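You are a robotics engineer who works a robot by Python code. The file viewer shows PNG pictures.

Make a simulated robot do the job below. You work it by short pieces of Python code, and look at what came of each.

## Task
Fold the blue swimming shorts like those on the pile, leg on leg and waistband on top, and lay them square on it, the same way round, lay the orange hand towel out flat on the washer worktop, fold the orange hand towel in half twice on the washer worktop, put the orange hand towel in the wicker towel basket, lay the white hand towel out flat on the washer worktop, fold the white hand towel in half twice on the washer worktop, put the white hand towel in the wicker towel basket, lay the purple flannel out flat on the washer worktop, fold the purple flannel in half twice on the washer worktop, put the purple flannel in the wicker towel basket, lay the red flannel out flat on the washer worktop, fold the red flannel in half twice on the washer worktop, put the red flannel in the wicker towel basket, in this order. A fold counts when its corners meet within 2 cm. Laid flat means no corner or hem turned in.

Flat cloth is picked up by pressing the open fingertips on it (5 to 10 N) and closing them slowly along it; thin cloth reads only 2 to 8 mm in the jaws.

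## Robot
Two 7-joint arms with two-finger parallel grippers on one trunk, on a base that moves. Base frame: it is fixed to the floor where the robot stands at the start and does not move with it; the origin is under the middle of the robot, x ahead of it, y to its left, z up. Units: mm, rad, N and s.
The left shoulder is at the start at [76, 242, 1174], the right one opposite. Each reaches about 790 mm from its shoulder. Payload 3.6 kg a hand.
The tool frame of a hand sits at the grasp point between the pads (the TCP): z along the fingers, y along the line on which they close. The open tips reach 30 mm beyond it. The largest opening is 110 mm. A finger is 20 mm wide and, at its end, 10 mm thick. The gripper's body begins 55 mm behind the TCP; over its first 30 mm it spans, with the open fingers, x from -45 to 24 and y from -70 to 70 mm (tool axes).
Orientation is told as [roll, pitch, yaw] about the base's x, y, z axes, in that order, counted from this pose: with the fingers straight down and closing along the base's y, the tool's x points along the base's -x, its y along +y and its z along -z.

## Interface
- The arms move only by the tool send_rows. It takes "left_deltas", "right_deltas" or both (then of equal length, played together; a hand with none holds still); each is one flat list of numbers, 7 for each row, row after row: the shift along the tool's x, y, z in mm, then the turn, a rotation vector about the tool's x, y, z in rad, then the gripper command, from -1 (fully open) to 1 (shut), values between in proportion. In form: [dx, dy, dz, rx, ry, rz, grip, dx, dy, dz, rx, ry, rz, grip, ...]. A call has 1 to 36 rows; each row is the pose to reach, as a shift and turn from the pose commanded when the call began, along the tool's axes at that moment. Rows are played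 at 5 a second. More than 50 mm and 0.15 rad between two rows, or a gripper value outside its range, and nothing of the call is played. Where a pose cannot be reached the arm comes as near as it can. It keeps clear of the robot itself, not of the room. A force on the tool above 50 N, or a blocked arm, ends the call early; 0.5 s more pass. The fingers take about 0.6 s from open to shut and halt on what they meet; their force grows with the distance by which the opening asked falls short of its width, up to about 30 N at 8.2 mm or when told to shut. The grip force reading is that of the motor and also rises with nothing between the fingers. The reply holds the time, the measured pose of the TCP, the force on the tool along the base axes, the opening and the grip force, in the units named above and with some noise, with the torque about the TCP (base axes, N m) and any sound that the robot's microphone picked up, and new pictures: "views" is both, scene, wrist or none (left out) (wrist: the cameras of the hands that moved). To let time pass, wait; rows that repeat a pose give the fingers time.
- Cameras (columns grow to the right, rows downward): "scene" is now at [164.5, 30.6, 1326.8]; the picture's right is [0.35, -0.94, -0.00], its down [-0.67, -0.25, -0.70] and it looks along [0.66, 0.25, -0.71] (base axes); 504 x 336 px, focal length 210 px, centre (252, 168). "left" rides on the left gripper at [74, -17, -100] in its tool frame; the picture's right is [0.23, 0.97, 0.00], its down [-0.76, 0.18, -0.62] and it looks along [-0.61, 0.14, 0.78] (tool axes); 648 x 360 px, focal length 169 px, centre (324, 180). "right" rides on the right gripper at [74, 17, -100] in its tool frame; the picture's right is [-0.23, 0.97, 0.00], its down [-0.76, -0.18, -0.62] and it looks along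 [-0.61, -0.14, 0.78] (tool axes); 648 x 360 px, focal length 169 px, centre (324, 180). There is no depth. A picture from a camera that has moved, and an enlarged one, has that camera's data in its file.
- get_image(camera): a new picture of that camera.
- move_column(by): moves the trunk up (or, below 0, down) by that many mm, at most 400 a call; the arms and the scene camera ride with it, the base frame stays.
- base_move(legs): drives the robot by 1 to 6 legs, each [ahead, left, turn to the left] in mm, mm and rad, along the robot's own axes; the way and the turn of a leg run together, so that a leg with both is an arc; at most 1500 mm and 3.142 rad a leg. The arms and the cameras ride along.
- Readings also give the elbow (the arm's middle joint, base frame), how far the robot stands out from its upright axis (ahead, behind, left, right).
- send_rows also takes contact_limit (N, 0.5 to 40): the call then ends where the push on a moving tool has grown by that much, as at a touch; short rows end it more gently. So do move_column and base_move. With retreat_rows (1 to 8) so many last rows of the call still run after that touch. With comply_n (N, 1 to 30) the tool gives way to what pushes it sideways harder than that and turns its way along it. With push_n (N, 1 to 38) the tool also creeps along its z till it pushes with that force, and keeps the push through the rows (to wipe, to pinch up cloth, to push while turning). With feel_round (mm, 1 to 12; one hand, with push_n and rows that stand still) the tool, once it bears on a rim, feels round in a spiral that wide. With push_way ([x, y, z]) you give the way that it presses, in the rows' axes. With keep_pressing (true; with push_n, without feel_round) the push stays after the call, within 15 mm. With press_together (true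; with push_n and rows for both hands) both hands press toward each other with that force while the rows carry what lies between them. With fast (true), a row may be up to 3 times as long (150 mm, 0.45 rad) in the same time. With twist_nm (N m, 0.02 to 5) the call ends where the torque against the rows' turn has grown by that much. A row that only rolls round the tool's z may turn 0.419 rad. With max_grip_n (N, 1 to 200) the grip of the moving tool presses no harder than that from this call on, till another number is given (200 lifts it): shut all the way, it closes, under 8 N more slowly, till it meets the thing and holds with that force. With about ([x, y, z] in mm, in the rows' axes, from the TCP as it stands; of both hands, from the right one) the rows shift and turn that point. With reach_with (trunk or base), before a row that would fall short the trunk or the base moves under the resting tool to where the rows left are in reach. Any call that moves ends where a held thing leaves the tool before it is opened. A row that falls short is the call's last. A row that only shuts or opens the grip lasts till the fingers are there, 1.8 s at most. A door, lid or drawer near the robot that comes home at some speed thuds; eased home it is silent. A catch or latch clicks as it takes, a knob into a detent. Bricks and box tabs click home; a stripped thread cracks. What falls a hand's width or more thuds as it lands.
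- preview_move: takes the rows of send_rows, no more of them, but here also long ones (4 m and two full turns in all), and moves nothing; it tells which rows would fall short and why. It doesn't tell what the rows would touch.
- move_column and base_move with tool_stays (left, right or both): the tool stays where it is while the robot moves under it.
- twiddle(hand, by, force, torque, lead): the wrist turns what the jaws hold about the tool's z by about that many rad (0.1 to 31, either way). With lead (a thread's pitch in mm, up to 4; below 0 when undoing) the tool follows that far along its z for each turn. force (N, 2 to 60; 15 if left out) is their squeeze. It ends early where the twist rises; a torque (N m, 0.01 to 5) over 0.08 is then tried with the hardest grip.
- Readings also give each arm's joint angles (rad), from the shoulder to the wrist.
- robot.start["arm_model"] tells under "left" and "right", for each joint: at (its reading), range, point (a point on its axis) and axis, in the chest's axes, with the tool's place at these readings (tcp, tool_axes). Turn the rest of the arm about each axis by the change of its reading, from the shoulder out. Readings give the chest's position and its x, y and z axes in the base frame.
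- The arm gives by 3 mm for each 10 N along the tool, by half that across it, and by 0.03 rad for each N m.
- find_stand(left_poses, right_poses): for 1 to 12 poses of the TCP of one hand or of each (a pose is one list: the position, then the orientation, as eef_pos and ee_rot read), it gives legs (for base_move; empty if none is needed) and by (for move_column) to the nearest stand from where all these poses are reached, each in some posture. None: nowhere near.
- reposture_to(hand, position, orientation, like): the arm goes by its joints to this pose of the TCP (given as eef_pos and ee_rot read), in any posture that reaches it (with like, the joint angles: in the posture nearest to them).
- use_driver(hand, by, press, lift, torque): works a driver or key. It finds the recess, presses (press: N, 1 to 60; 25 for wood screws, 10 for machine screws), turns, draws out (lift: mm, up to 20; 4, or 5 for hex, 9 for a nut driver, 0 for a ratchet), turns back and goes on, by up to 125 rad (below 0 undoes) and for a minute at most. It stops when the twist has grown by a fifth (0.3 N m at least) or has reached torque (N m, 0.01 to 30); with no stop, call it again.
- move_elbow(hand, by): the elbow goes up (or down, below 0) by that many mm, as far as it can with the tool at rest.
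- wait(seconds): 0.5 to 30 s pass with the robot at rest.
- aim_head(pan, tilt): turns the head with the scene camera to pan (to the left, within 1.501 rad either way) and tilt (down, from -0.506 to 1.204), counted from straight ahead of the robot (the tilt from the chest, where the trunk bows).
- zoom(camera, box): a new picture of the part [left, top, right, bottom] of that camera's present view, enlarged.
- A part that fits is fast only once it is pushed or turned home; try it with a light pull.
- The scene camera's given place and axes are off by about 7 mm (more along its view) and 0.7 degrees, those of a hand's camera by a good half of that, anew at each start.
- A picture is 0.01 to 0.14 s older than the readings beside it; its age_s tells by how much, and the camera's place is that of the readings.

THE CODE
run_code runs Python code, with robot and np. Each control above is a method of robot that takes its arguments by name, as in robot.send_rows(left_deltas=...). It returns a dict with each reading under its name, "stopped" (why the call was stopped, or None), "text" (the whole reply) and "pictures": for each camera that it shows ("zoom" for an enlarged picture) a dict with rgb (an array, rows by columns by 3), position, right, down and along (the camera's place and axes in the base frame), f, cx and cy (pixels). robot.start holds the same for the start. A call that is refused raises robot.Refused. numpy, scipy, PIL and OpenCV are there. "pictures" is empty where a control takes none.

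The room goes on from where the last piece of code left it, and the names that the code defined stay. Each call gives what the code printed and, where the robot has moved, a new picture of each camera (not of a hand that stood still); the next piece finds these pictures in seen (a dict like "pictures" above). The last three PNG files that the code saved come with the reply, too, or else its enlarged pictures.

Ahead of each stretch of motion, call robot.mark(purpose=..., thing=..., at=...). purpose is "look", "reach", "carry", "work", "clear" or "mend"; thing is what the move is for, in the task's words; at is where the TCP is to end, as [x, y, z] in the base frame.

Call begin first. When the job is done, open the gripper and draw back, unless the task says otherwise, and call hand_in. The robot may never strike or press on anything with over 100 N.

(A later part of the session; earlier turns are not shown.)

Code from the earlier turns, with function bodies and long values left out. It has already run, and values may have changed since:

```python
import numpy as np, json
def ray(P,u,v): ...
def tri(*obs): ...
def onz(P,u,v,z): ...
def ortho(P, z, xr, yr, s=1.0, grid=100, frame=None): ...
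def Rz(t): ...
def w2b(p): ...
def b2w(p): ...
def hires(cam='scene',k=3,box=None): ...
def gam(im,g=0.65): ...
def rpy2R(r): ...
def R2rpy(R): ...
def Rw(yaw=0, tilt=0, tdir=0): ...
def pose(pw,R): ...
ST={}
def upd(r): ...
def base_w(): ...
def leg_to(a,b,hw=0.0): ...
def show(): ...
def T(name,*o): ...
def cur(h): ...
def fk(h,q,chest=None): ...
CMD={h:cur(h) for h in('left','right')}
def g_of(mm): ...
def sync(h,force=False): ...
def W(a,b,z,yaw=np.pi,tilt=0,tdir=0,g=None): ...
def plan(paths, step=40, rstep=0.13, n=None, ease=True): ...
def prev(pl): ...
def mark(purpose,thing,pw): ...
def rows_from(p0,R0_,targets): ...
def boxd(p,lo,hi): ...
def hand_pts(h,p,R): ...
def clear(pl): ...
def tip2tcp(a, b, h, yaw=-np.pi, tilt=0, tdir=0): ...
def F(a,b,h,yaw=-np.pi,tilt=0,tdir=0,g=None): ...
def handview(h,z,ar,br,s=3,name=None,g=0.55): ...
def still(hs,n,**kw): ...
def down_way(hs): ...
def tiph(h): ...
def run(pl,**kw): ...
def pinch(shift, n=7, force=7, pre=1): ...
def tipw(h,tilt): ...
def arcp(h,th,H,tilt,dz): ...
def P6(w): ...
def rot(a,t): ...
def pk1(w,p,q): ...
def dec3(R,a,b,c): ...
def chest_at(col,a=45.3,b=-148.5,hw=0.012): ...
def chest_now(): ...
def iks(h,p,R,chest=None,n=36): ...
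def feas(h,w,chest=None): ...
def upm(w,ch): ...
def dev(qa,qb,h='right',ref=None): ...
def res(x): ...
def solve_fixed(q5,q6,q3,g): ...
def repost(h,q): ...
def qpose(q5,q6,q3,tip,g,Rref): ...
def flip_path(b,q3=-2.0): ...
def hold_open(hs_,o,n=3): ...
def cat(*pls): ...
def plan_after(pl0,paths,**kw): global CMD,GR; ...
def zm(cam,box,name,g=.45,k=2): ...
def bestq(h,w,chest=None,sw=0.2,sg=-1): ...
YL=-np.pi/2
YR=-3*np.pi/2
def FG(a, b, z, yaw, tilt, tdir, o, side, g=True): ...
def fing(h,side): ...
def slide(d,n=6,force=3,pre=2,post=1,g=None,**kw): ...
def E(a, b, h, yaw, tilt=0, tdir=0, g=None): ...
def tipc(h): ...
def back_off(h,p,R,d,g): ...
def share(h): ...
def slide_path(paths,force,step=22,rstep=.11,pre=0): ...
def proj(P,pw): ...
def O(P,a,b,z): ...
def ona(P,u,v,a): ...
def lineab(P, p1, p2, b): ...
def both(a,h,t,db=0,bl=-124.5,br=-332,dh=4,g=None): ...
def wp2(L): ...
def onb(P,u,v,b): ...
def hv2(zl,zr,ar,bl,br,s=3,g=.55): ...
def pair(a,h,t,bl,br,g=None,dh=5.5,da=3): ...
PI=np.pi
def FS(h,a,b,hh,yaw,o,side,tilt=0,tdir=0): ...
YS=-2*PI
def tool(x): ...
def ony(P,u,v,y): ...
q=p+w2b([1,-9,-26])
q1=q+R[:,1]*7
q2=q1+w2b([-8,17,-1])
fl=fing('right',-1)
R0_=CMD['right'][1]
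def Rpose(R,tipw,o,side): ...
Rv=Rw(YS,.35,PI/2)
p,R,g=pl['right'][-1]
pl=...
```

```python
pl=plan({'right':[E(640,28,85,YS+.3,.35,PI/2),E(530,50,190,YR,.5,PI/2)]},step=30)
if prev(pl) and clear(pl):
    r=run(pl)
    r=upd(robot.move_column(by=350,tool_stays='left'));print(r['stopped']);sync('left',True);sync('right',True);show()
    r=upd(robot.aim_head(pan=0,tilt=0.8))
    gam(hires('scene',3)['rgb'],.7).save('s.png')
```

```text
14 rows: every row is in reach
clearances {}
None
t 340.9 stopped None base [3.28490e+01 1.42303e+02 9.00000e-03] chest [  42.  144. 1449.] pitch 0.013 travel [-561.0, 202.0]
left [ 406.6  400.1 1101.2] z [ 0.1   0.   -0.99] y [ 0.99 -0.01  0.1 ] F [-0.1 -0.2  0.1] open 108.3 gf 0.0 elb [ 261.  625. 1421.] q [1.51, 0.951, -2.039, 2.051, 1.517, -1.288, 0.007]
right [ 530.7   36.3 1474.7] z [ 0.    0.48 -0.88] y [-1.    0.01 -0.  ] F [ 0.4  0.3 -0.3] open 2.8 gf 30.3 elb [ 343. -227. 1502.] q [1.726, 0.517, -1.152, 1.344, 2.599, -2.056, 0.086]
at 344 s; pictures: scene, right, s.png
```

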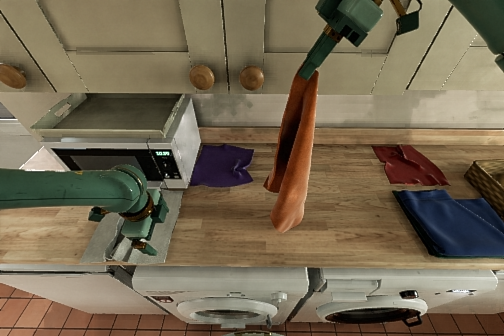

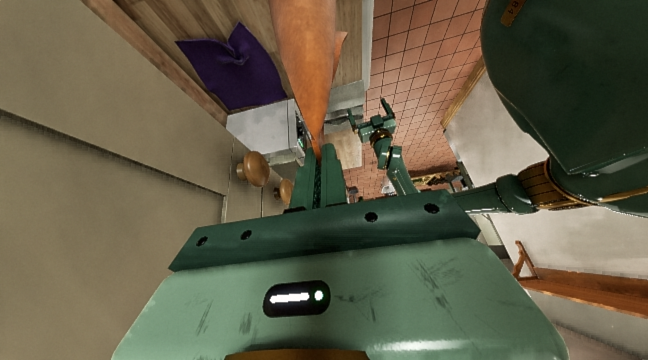

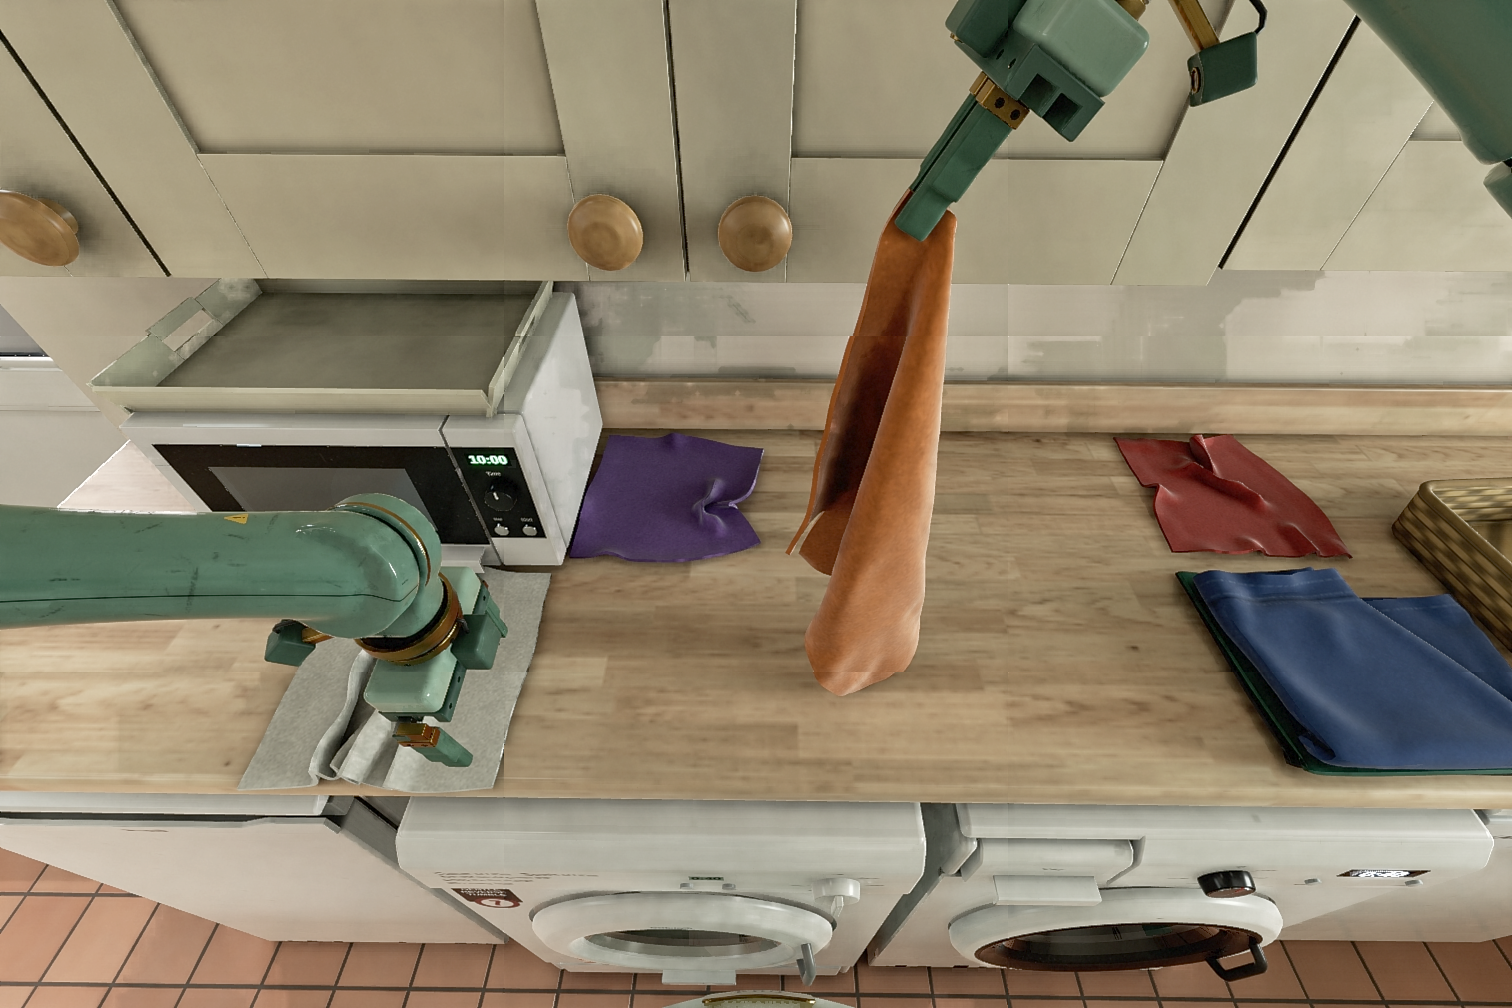

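```python
ZS=zm('scene',[235,100,335,240],'s.png',.5,2.6)
ZR=zm('right',[250,0,380,110],'r.png',.5,2)
PLx=robot.get_image(camera='left')['pictures']['left'];print(proj(PLx,[500,110,1170]))
PS=hires('scene',3)
T('I1',(PS,788,552),(robot.get_image(camera='right')['pictures']['right'],347.5,32.5))
```

```text
(np.float64(344.9781730051992), np.float64(350.65754542292404))
I1 [ 477.  112. 1188.] [9.7 9.7]
at 347 s; pictures: s.png, r.png
```

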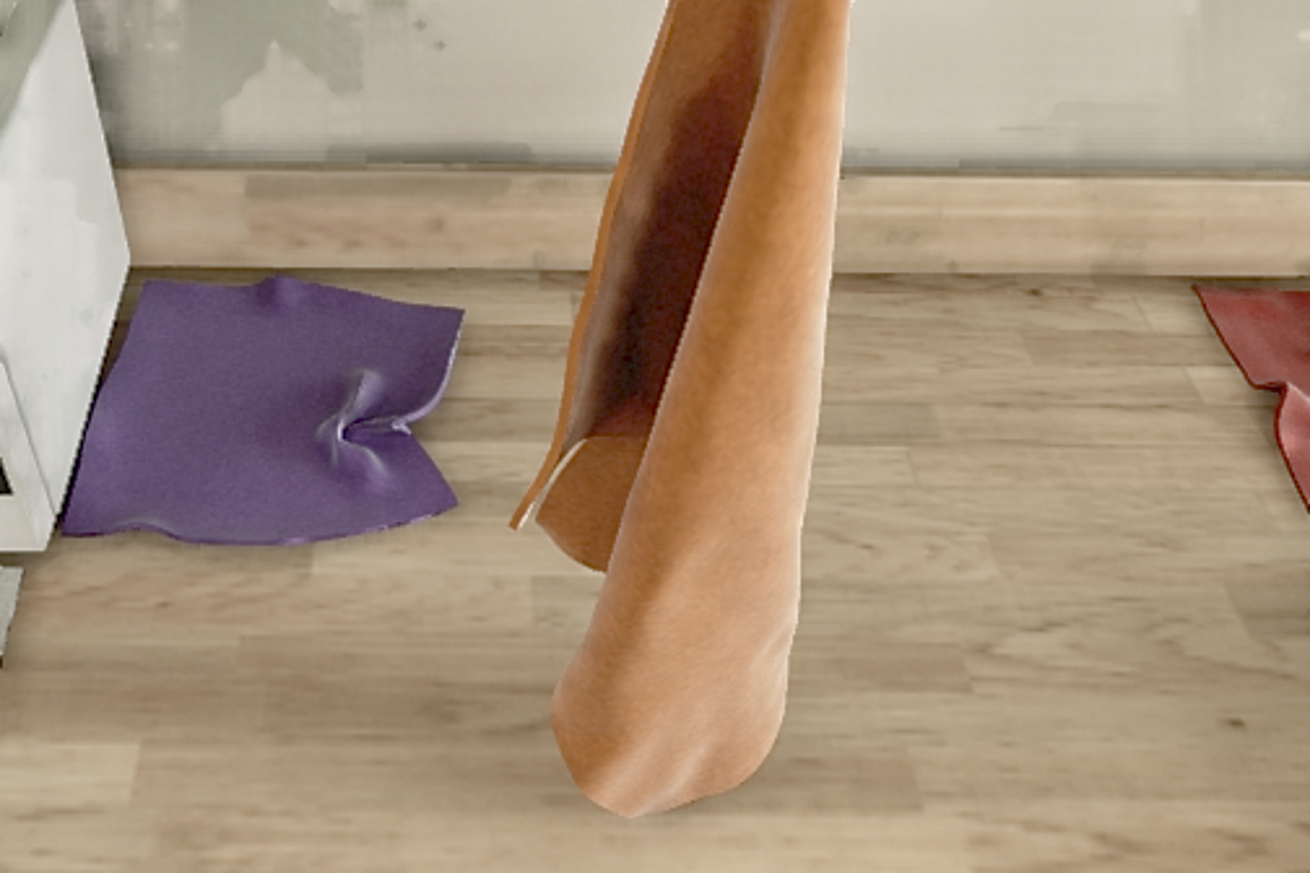

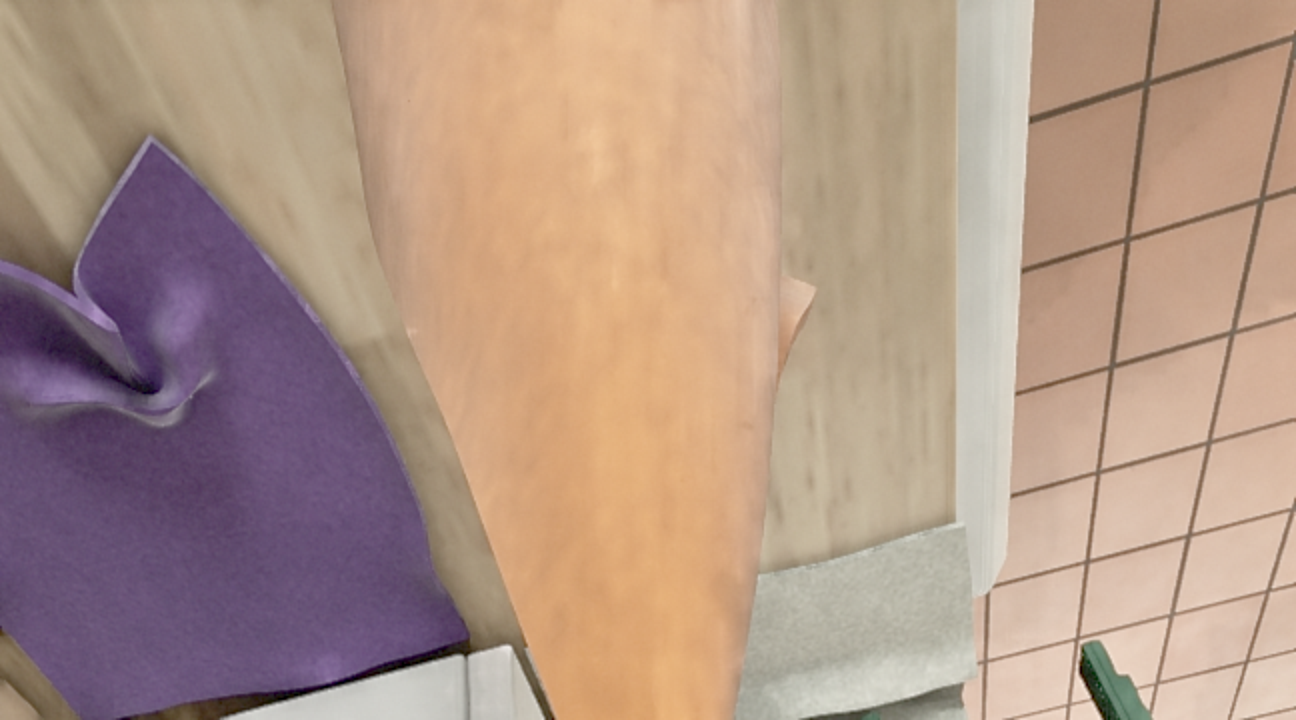

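```python
for col in(270,150,50):
    ch=chest_at(col,33,142,.009);print(col)
    for nm,w in dict(hang=E(430,-20,450,YR,1.2,PI/2),rev=E(660,-20,215,YR,1.2,PI/2),rev2=E(660,-20,215,YR+.6,1.1,PI/2-.3),mid=E(540,-20,140,-PI-.4,1.0,PI/2-.1),land=E(450,-20,28,-PI,.9,PI/2),land2=E(450,-20,28,-PI-.25,.9,PI/2-.25)).items(): print('  ',nm,feas('right',w,ch))
pl=plan({'left':[E(420,260,235,YL+.8,.7,0,70),E(425,116,292,0,1.35,0,50)]},step=35)
ok=prev(pl);print(clear({'left':pl['left'],'right':[(*CMD['right'],1.)]*len(pl['left'])}))
```

```text
270
   hang  | q6+1 sw ...############.........# best -70 m0.57 q[0.6, 0.5, 0.1, 1.9, -2.1, 2.2, 1.7] | q6-1 sw ....########............# best -49 m0.32 q[0.6, 0.8, -0.1, 1.9, 2.5, -1.8, -0.2]
   rev  | q6+1 none | q6-1 none
   rev2  | q6+1 sw .#################....... best -80 m0.53 q[0.9, 0.2, -0.1, 0.6, -2.3, 1.6, 0.2] | q6-1 sw ###########...####....... best -100 m0.53 q[0.9, 0.1, 0.2, 0.6, 1.6, -1.8, -2.0]
   mid  | q6+1 sw ...##############........ best -20 m1.04 q[0.8, 0.7, -1.1, 1.1, -1.3, 1.2, -0.1] | q6-1 sw #############............ best -70 m0.75 q[0.5, 0.3, -0.2, 1.1, 1.9, -1.8, -2.3]
   land  | q6+1 sw ...##############........ best -20 m1.05 q[0.6, 0.7, -1.1, 1.1, -1.4, 1.1, -0.5] | q6-1 sw ##########......#........ best -100 m0.24 q[0.3, 0.1, 0.2, 1.1, 1.5, -2.0, -2.8]
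   land2  | q6+1 sw ..###############........ best -10 m1.19 q[0.6, 0.8, -1.3, 1.3, -1.1, 0.7, -0.3] | q6-1 sw ###########....##........ best -90 m0.33 q[0.1, 0.1, 0.1, 1.3, 1.5, -1.7, -2.7]
150
   hang  | q6+1 sw ....###########.........# best -60 m0.59 q[0.9, 0.6, -0.0, 1.9, -1.9, 2.1, 2.0] | q6-1 sw .....######.............# best -49 m0.18 q[1.0, 0.7, -0.2, 1.9, 2.7, -1.9, 0.1]
   rev  | q6+1 none | q6-1 none
   rev2  | q6+1 sw ...##############........ best -29 m1.03 q[1.1, 0.6, -0.9, 1.1, -1.5, 1.3, 0.7] | q6-1 sw ############...##........ best -60 m0.80 q[1.0, 0.4, -0.4, 1.1, 2.1, -1.6, -1.5]
   mid  | q6+1 sw ....#############........ best -40 m1.04 q[0.7, 0.7, -0.6, 1.5, -1.8, 1.5, 0.3] | q6-1 sw ..###########............ best -70 m0.79 q[0.6, 0.4, -0.1, 1.5, 2.1, -2.0, -1.8]
   land  | q6+1 sw .#..############......... best -40 m0.91 q[0.4, 0.7, -0.6, 1.6, -1.9, 1.4, -0.2] | q6-1 sw .############............ best -70 m0.71 q[0.3, 0.4, -0.1, 1.6, 1.9, -1.9, -2.3]
   land2  | q6+1 sw #..#############......... best -49 m0.74 q[0.2, 0.7, -0.3, 1.8, -2.1, 1.3, 0.1] | q6-1 sw ##############.#......... best -70 m0.74 q[0.1, 0.4, -0.1, 1.8, 1.7, -1.7, -2.2]
50
   hang  | q6+1 sw ....###########.......... best -60 m0.69 q[1.3, 0.6, -0.1, 1.8, -1.8, 2.1, 2.2] | q6-1 sw .....####.....#.......... best 20 m0.08 q[2.9, 1.1, -2.3, 1.8, -2.8, -1.3, -0.8]
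   rev  | q6+1 sw ...###############....... best -60 m0.76 q[1.3, 0.4, -0.4, 0.8, -2.1, 2.1, 1.2] | q6-1 sw .#########....####....... best -80 m0.55 q[1.3, 0.3, -0.1, 0.8, 2.3, -2.3, -0.4]
   rev2  | q6+1 sw #..##############........ best -10 m1.22 q[1.5, 0.8, -1.3, 1.3, -1.1, 1.1, 0.9] | q6-1 sw #############..##........ best -70 m0.78 q[1.1, 0.4, -0.2, 1.3, 2.1, -1.9, -1.1]
   mid  | q6+1 sw ....############......... best -49 m0.81 q[0.8, 0.7, -0.3, 1.7, -2.0, 1.8, 0.4] | q6-1 sw ...###########........... best -60 m0.62 q[0.7, 0.5, -0.2, 1.7, 2.2, -2.0, -1.5]
   land  | q6+1 sw ....############......... best -49 m0.60 q[0.4, 0.7, -0.3, 1.9, -2.1, 1.8, 0.0] | q6-1 sw ...###########........... best -70 m0.60 q[0.3, 0.4, -0.0, 1.9, 2.2, -2.2, -1.8]
   land2  | q6+1 sw ....###########.......... best -60 m0.43 q[0.2, 0.6, -0.1, 2.1, -2.3, 1.7, 0.2] | q6-1 sw ..#############.......... best -90 m0.43 q[0.2, 0.1, 0.2, 2.1, 2.0, -2.4, -1.6]
17 rows: left hand would fall short: row 12, 13, 14, 15, 16, 17 (row 12: the arm would meet the robot's body; short by 14.0 mm and 0.087 rad; the last pose is in reach with the trunk moved by 100.0 mm; with reach_with the robot looks for a place from which the rows are in reach)
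clearances {}
True
at 347 s; pictures: scene
```

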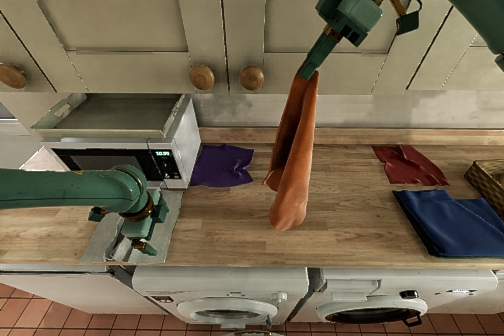

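```python
td=-.42
pl=plan({'left':[E(430,290,235,YL+.55,.7,td,70),E(425,138,292,td,1.3,td,56)]},step=35)
if prev(pl):
    mark('mend','orange hand towel',[470,118,1205])
    r=run(pl);show()
    ZS=zm('scene',[215,100,335,240],'s.png',.5,2.6)
    ZL=zm('left',[200,40,460,240],'l.png',.5,2)
    ZR=zm('right',[280,0,420,110],'r.png',.5,2)
```

```text
15 rows: every row is in reach
t 350.4 stopped None base [3.28490e+01 1.42303e+02 9.00000e-03] chest [  43.  144. 1448.] pitch 0.013 travel [-561.0, 202.0]
left [ 399.4  149.6 1209. ] z [ 0.88 -0.39 -0.27] y [ 0.4   0.92 -0.  ] F [ 0.2  0.  -0.1] open 57.2 gf 0.0 elb [ 264.  510. 1245.] q [0.803, 0.499, -1.627, 2.292, -0.002, -1.658, 1.887]
right [ 530.6   36.3 1475.4] z [ 0.01  0.48 -0.88] y [-1.    0.01 -0.  ] F [ 0.1  0.4 -0.2] open 2.8 gf 29.9 elb [ 343. -227. 1502.] q [1.731, 0.517, -1.152, 1.34, 2.604, -2.058, 0.087]
at 351 s; pictures: scene, left, s.png, l.png, r.png
```

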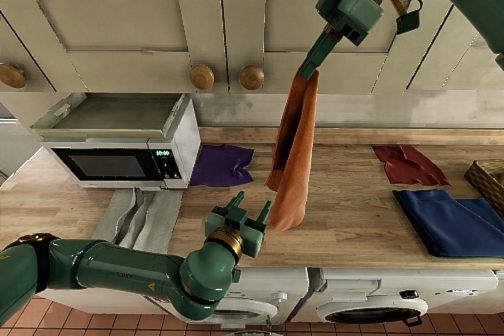

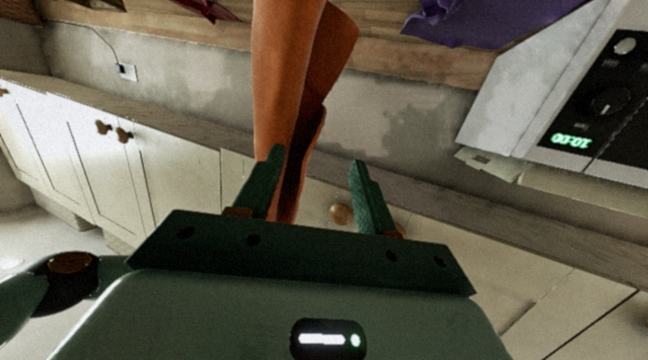

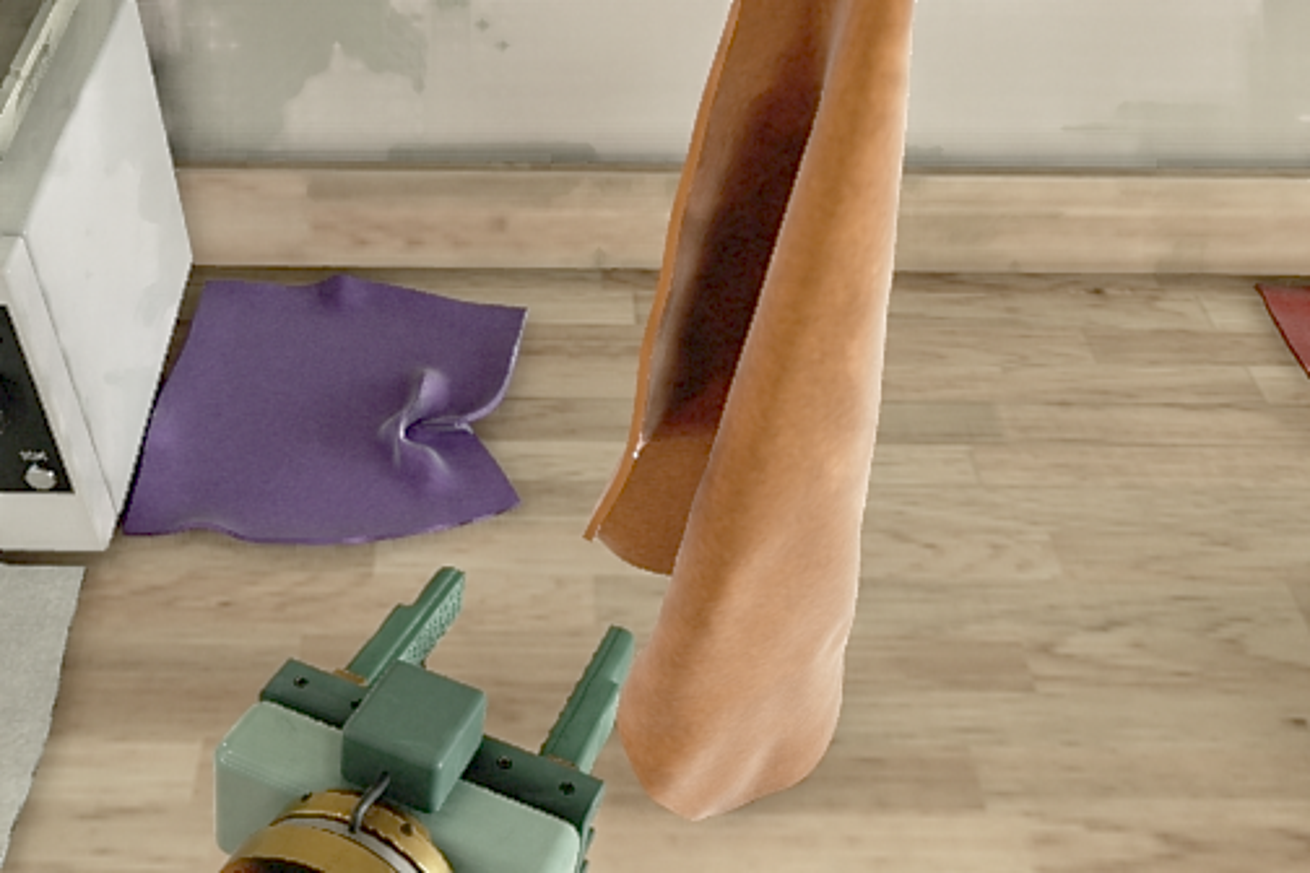

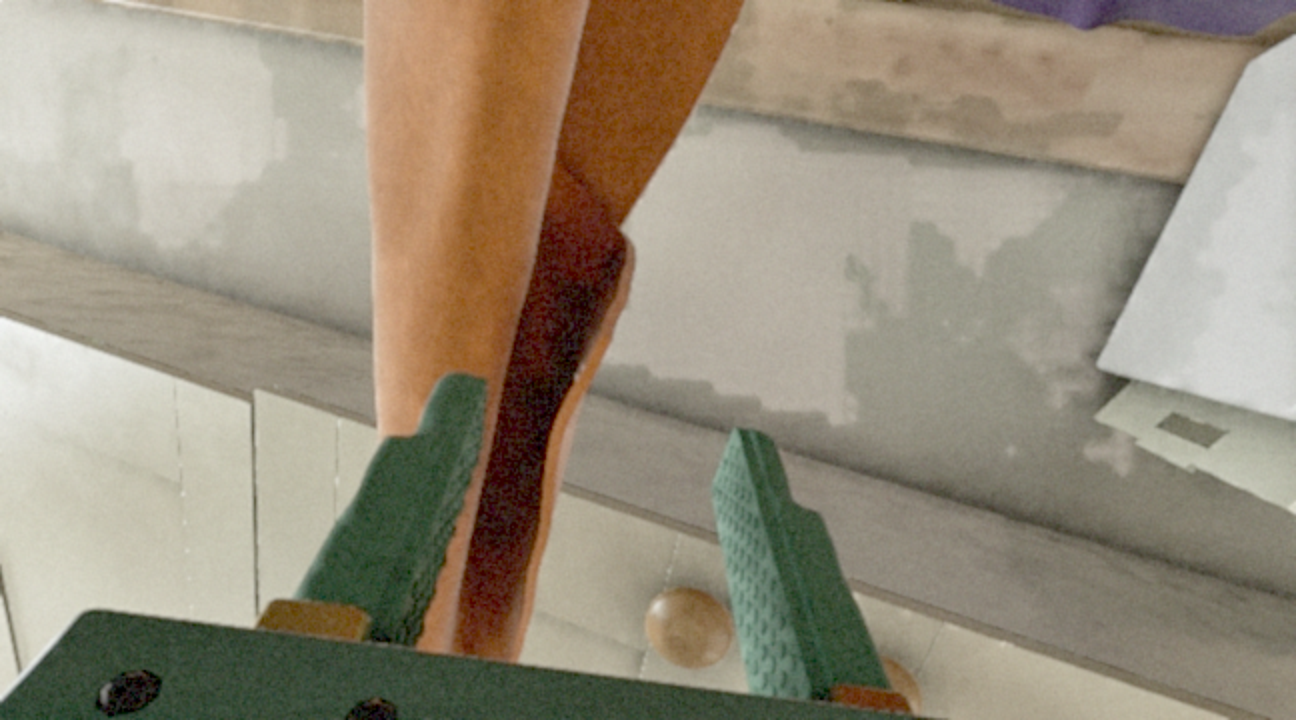

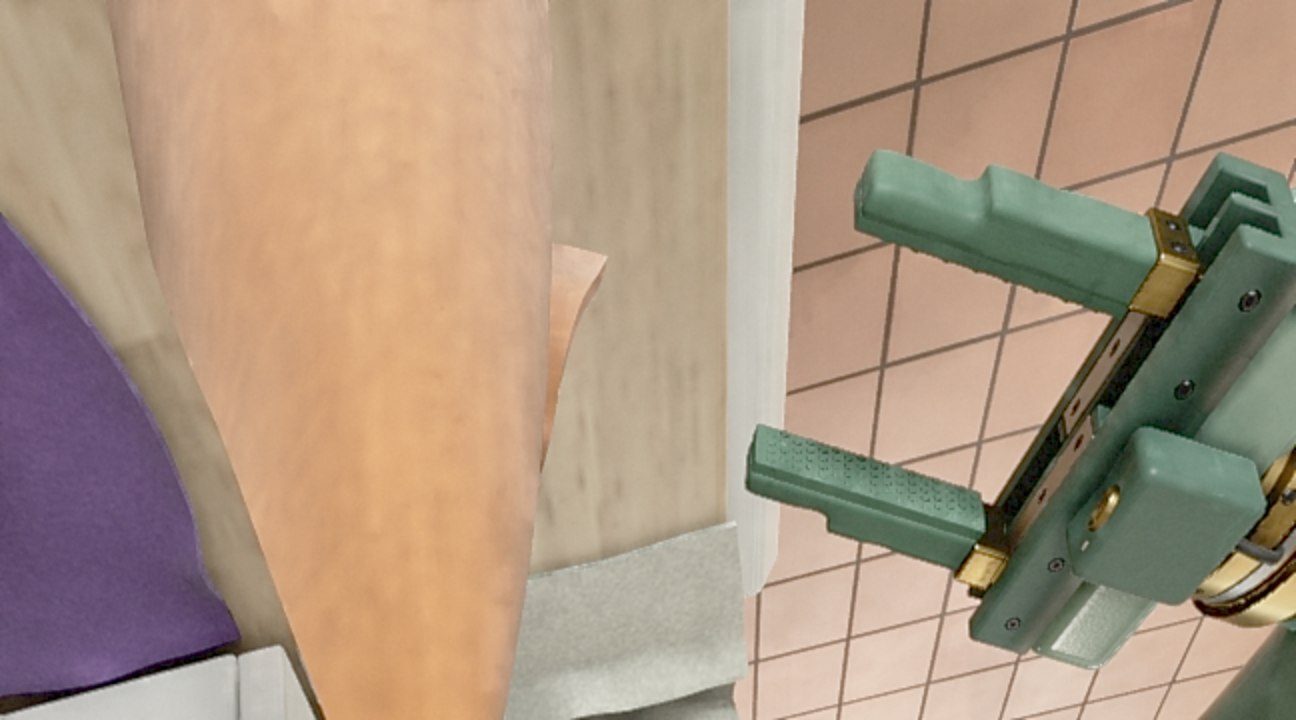

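```python
p,R=cur('left')
def tool(x): return (R.T@(w2b(x)-p)).round(1)
x=T('I1',(ZS,590,538),(ZR,606,257));print(tool(x),proj(ZL,x))
f=T('left finger top pad corner',(ZS,462,572),(ZR,748,470));print(tool(f))
f2=T('right finger top pad corner',(ZS,610,628),(ZR,857,228));print(tool(f2))
h2=T('hem',(ZS,634,445),(ZR,563,365));print(tool(h2),proj(ZL,h2))
```

```text
I1 [ 480.  114. 1183.] [0.6 0.6]
[ 1.2 -0.4 91.9] (np.float64(626.765406572774), np.float64(314.96711700037486))
left finger top pad corner [ 445.  166. 1208.] [1.4 1.4]
[-8.4 33.2 34.2]
right finger top pad corner [ 419.  110. 1208.] [0.1 0.1]
[ -7.5 -28.3  32.9]
hem [ 495.  103. 1230.] [5.8 5.8]
[-48.4  -4.7  96.7] (np.float64(585.5751132671521), np.float64(432.79141287405605))
at 351 s; pictures: none, as the robot has not moved
```

```python
p,R=CMD['left'];q=p+R@np.array([-14,-5,86.])
pl=plan({'left':[dict(p=b2w(p+R@np.array([-12,-4,40.])),R=R,g=g_of(38)),dict(p=b2w(q),R=R,g=g_of(36))]},step=20)
if prev(pl):
    r=run(pl)
    ZS=zm('scene',[225,140,325,240],'s.png',.5,2.2)
    ZL=zm('left',[240,70,420,220],'l.png',.5,2)
    ZR=zm('right',[300,0,400,80],'r.png',.5,2)
```

```text
6 rows: every row is in reach
at 353 s; pictures: scene, left, s.png, l.png, r.png
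```

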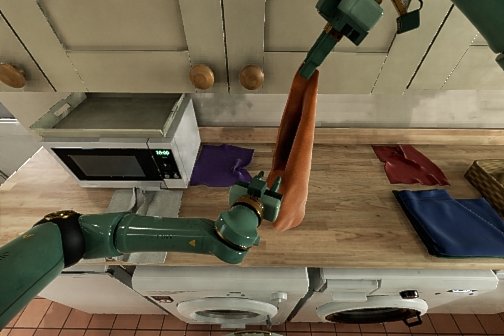

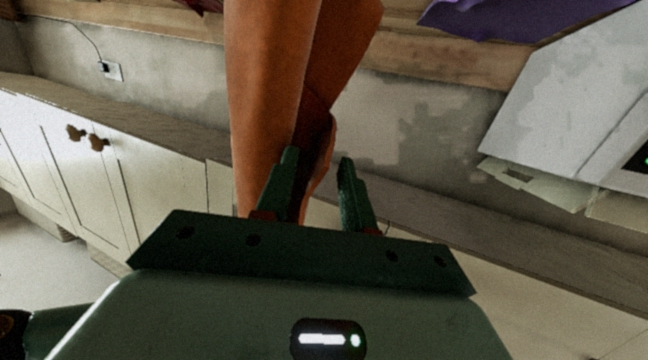

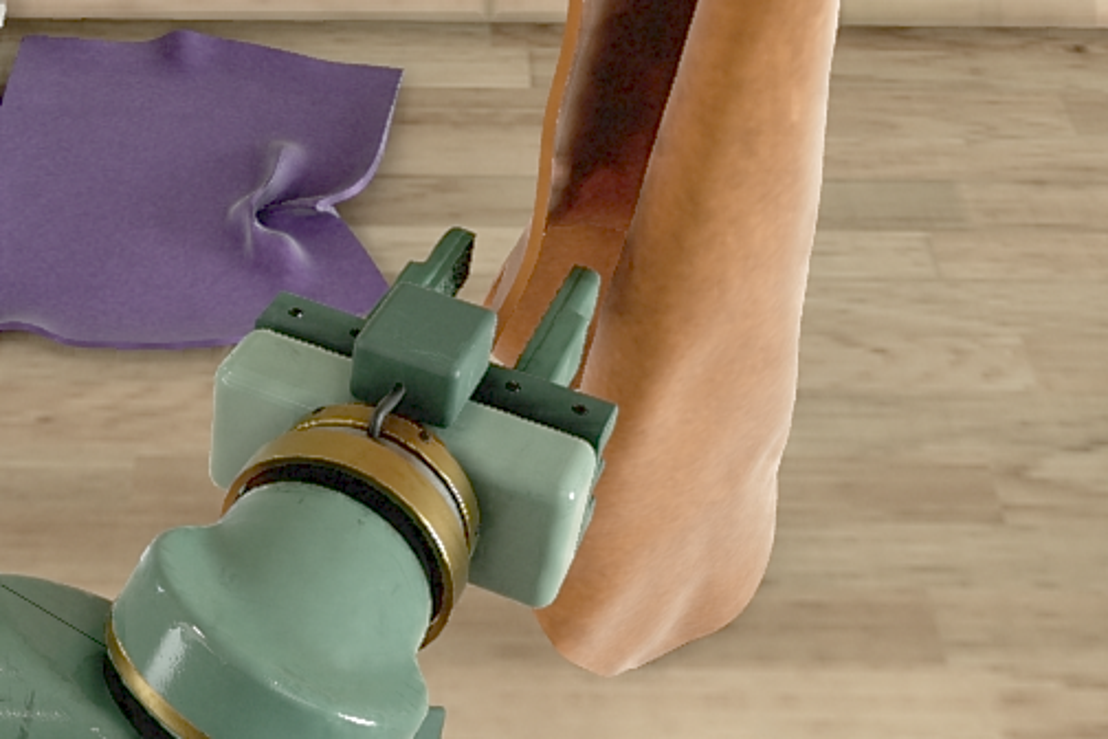

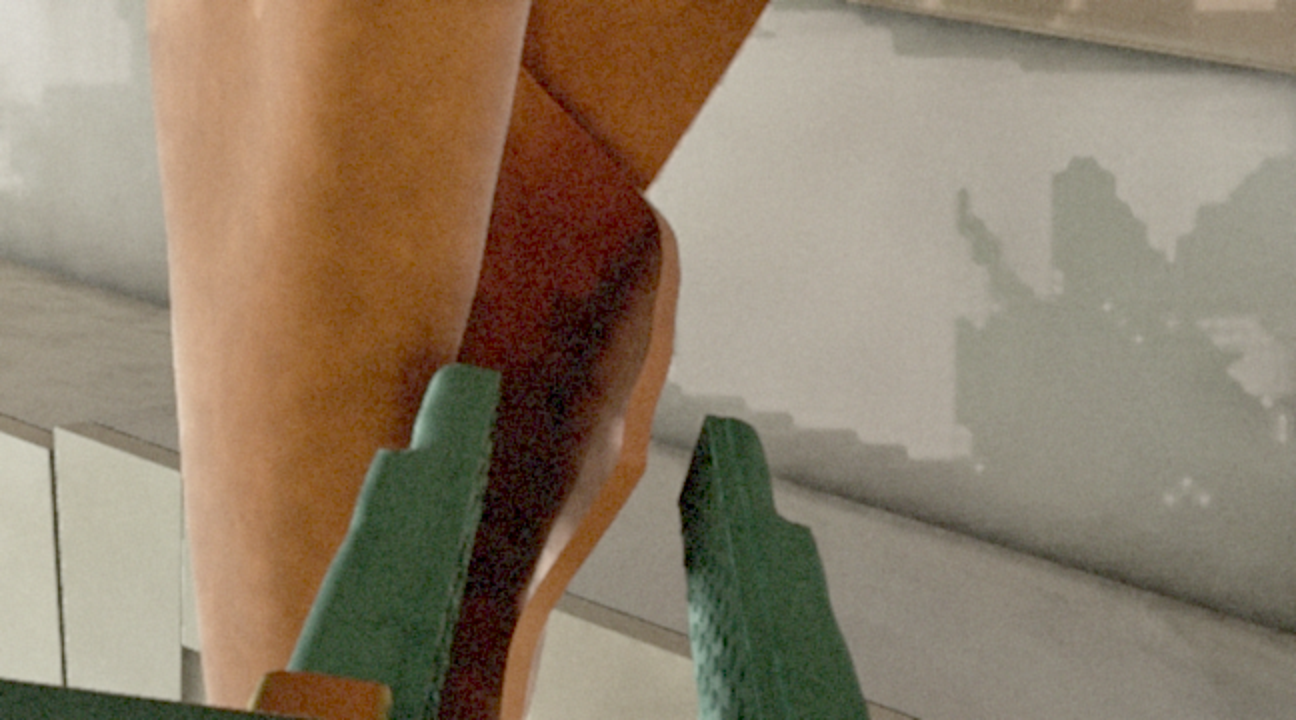

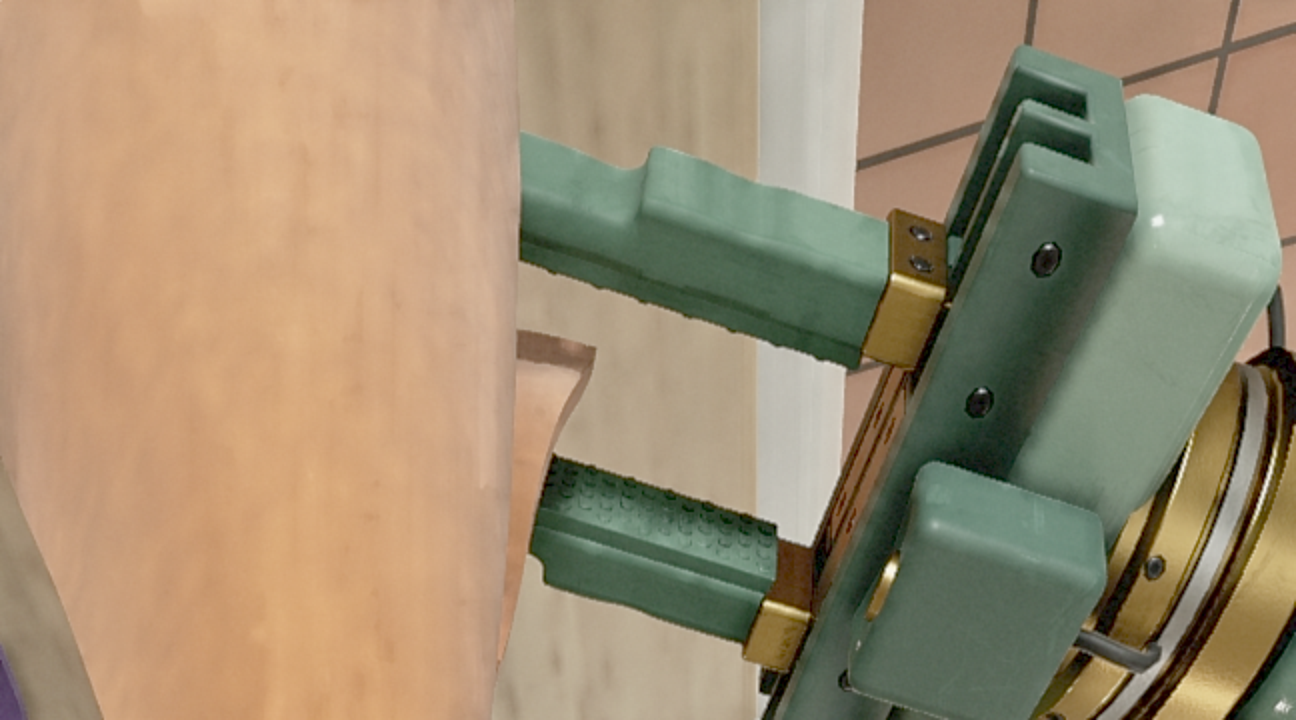

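```python
p,R=CMD['left'];q=p+R@np.array([3,2,1.])
r=run({'left':[(q,R,g_of(16)),(q,R,1.),(q,R,1.)]});print(ST['left_opening'],ST['left_finger_force'])
pl=plan({'left':[E(510,215,360,-.9,.95,-.2),E(535,235,470,YL,.6,0),E(535,170,560,YL,.6,0)],
         'right':[E(525,10,520,YR,.55,PI/2),E(510,-30,440,YR,.65,PI/2-.2),E(500,70,315,YR,.8,PI/2-.4)]},step=32)
if prev(pl) and clear(pl):
    r=run(pl);show()
    gam(hires('scene',3)['rgb'],.7).save('s.png')
```

```text
2.8 29.8
19 rows: every row is in reach
clearances {}
t 358.4 stopped None base [3.28490e+01 1.42303e+02 9.00000e-03] chest [  43.  144. 1447.] pitch 0.013 travel [-561.0, 202.0]
left [ 518.4  169.4 1487.2] z [ 0.55  0.   -0.83] y [ 0.83 -0.01  0.55] F [ -1.7  -5.  -18.1] open 2.9 gf 29.8 elb [ 343.  440. 1575.] q [1.995, 0.264, -1.44, 1.609, 2.091, -2.046, 0.431]
right [ 492.    50.9 1252.6] z [ 0.28  0.68 -0.68] y [-0.95  0.11 -0.29] F [ 1.9  5.4 17.9] open 2.9 gf 30.1 elb [ 263. -298. 1312.] q [0.913, 0.771, -0.935, 1.97, 1.67, -1.227, -0.262]
at 361 s; pictures: scene, right, left, s.png
```

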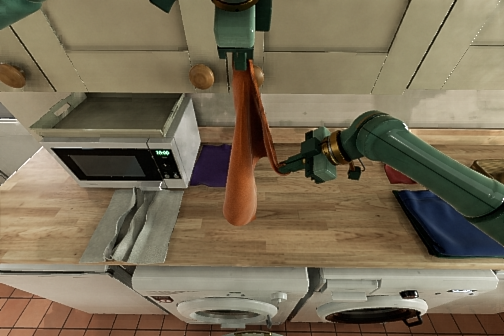

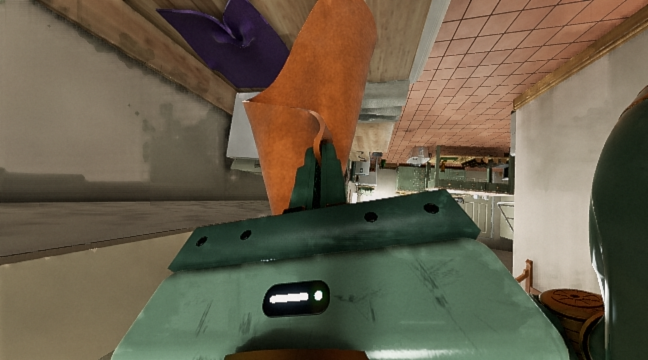

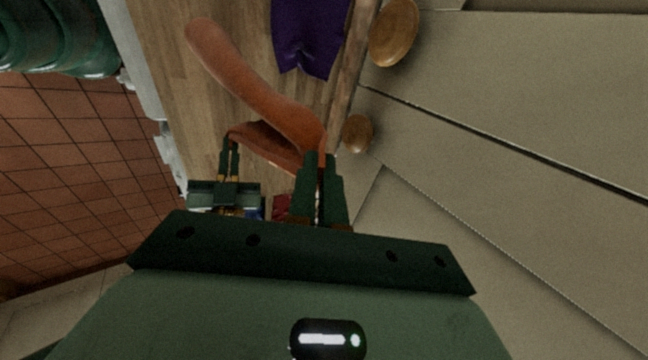

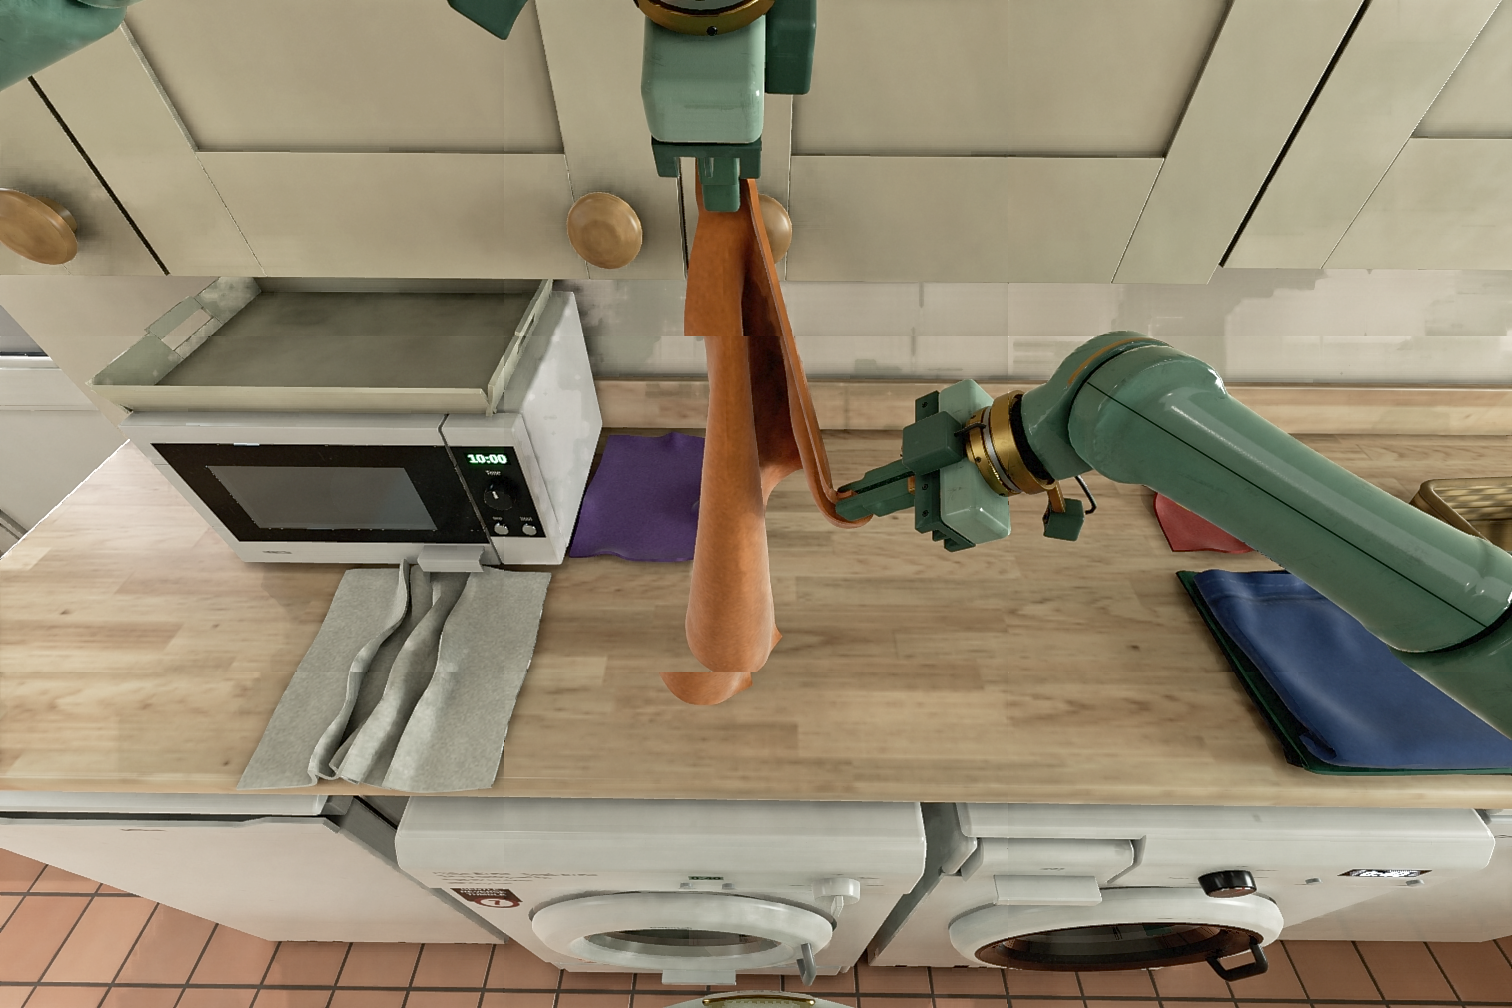

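```python
pl=plan({'right':[E(506,92,335,YR,.8,PI/2-.4)]},step=14);r=run(pl);print(ST['right_ft_force'])
td=.55
pl=plan({'right':[E(505,90,335,YR,.82,PI/2-.4,26),E(490,55,345,YR-.1,.9,PI/2-.5,40),E(440,40,325,-2*PI+td,1.3,td,50)]},step=25)
if prev(pl) and clear({'right':pl['right'],'left':[(*CMD['left'],1.)]*len(pl['right'])}):
    r=run(pl);r=upd(robot.wait(seconds=2));show()
    ZS=zm('scene',[200,60,340,240],'s.png',.5,2.6)
    ZL=zm('left',[160,0,420,200],'l.png',.5,2)
    ZR=zm('right',[160,0,480,240],'r.png',.5,2)
```

```text
[0.0, 1.9, 8.6]
11 rows: every row is in reach
clearances {}
t 370.0 stopped None base [3.29440e+01 1.42273e+02 9.00000e-03] chest [  42.  144. 1447.] pitch 0.013 travel [-561.0, 202.0]
left [ 518.7  170.7 1494. ] z [ 0.57  0.   -0.82] y [0.82 0.   0.57] F [ 0.1 -0.1 -0.6] open 2.9 gf 30.2 elb [ 341.  442. 1577.] q [2.004, 0.269, -1.433, 1.613, 2.084, -2.047, 0.44]
right [ 414.9   25.7 1238.2] z [ 0.82  0.49 -0.28] y [-0.51  0.86 -0.  ] F [-0.   0.2  0.8] open 48.5 gf 0.1 elb [  86. -277. 1193.] q [0.002, 0.665, -0.536, 2.48, 0.332, -0.963, 0.761]
at 372 s; pictures: scene, right, left, s.png, l.png, r.png
```

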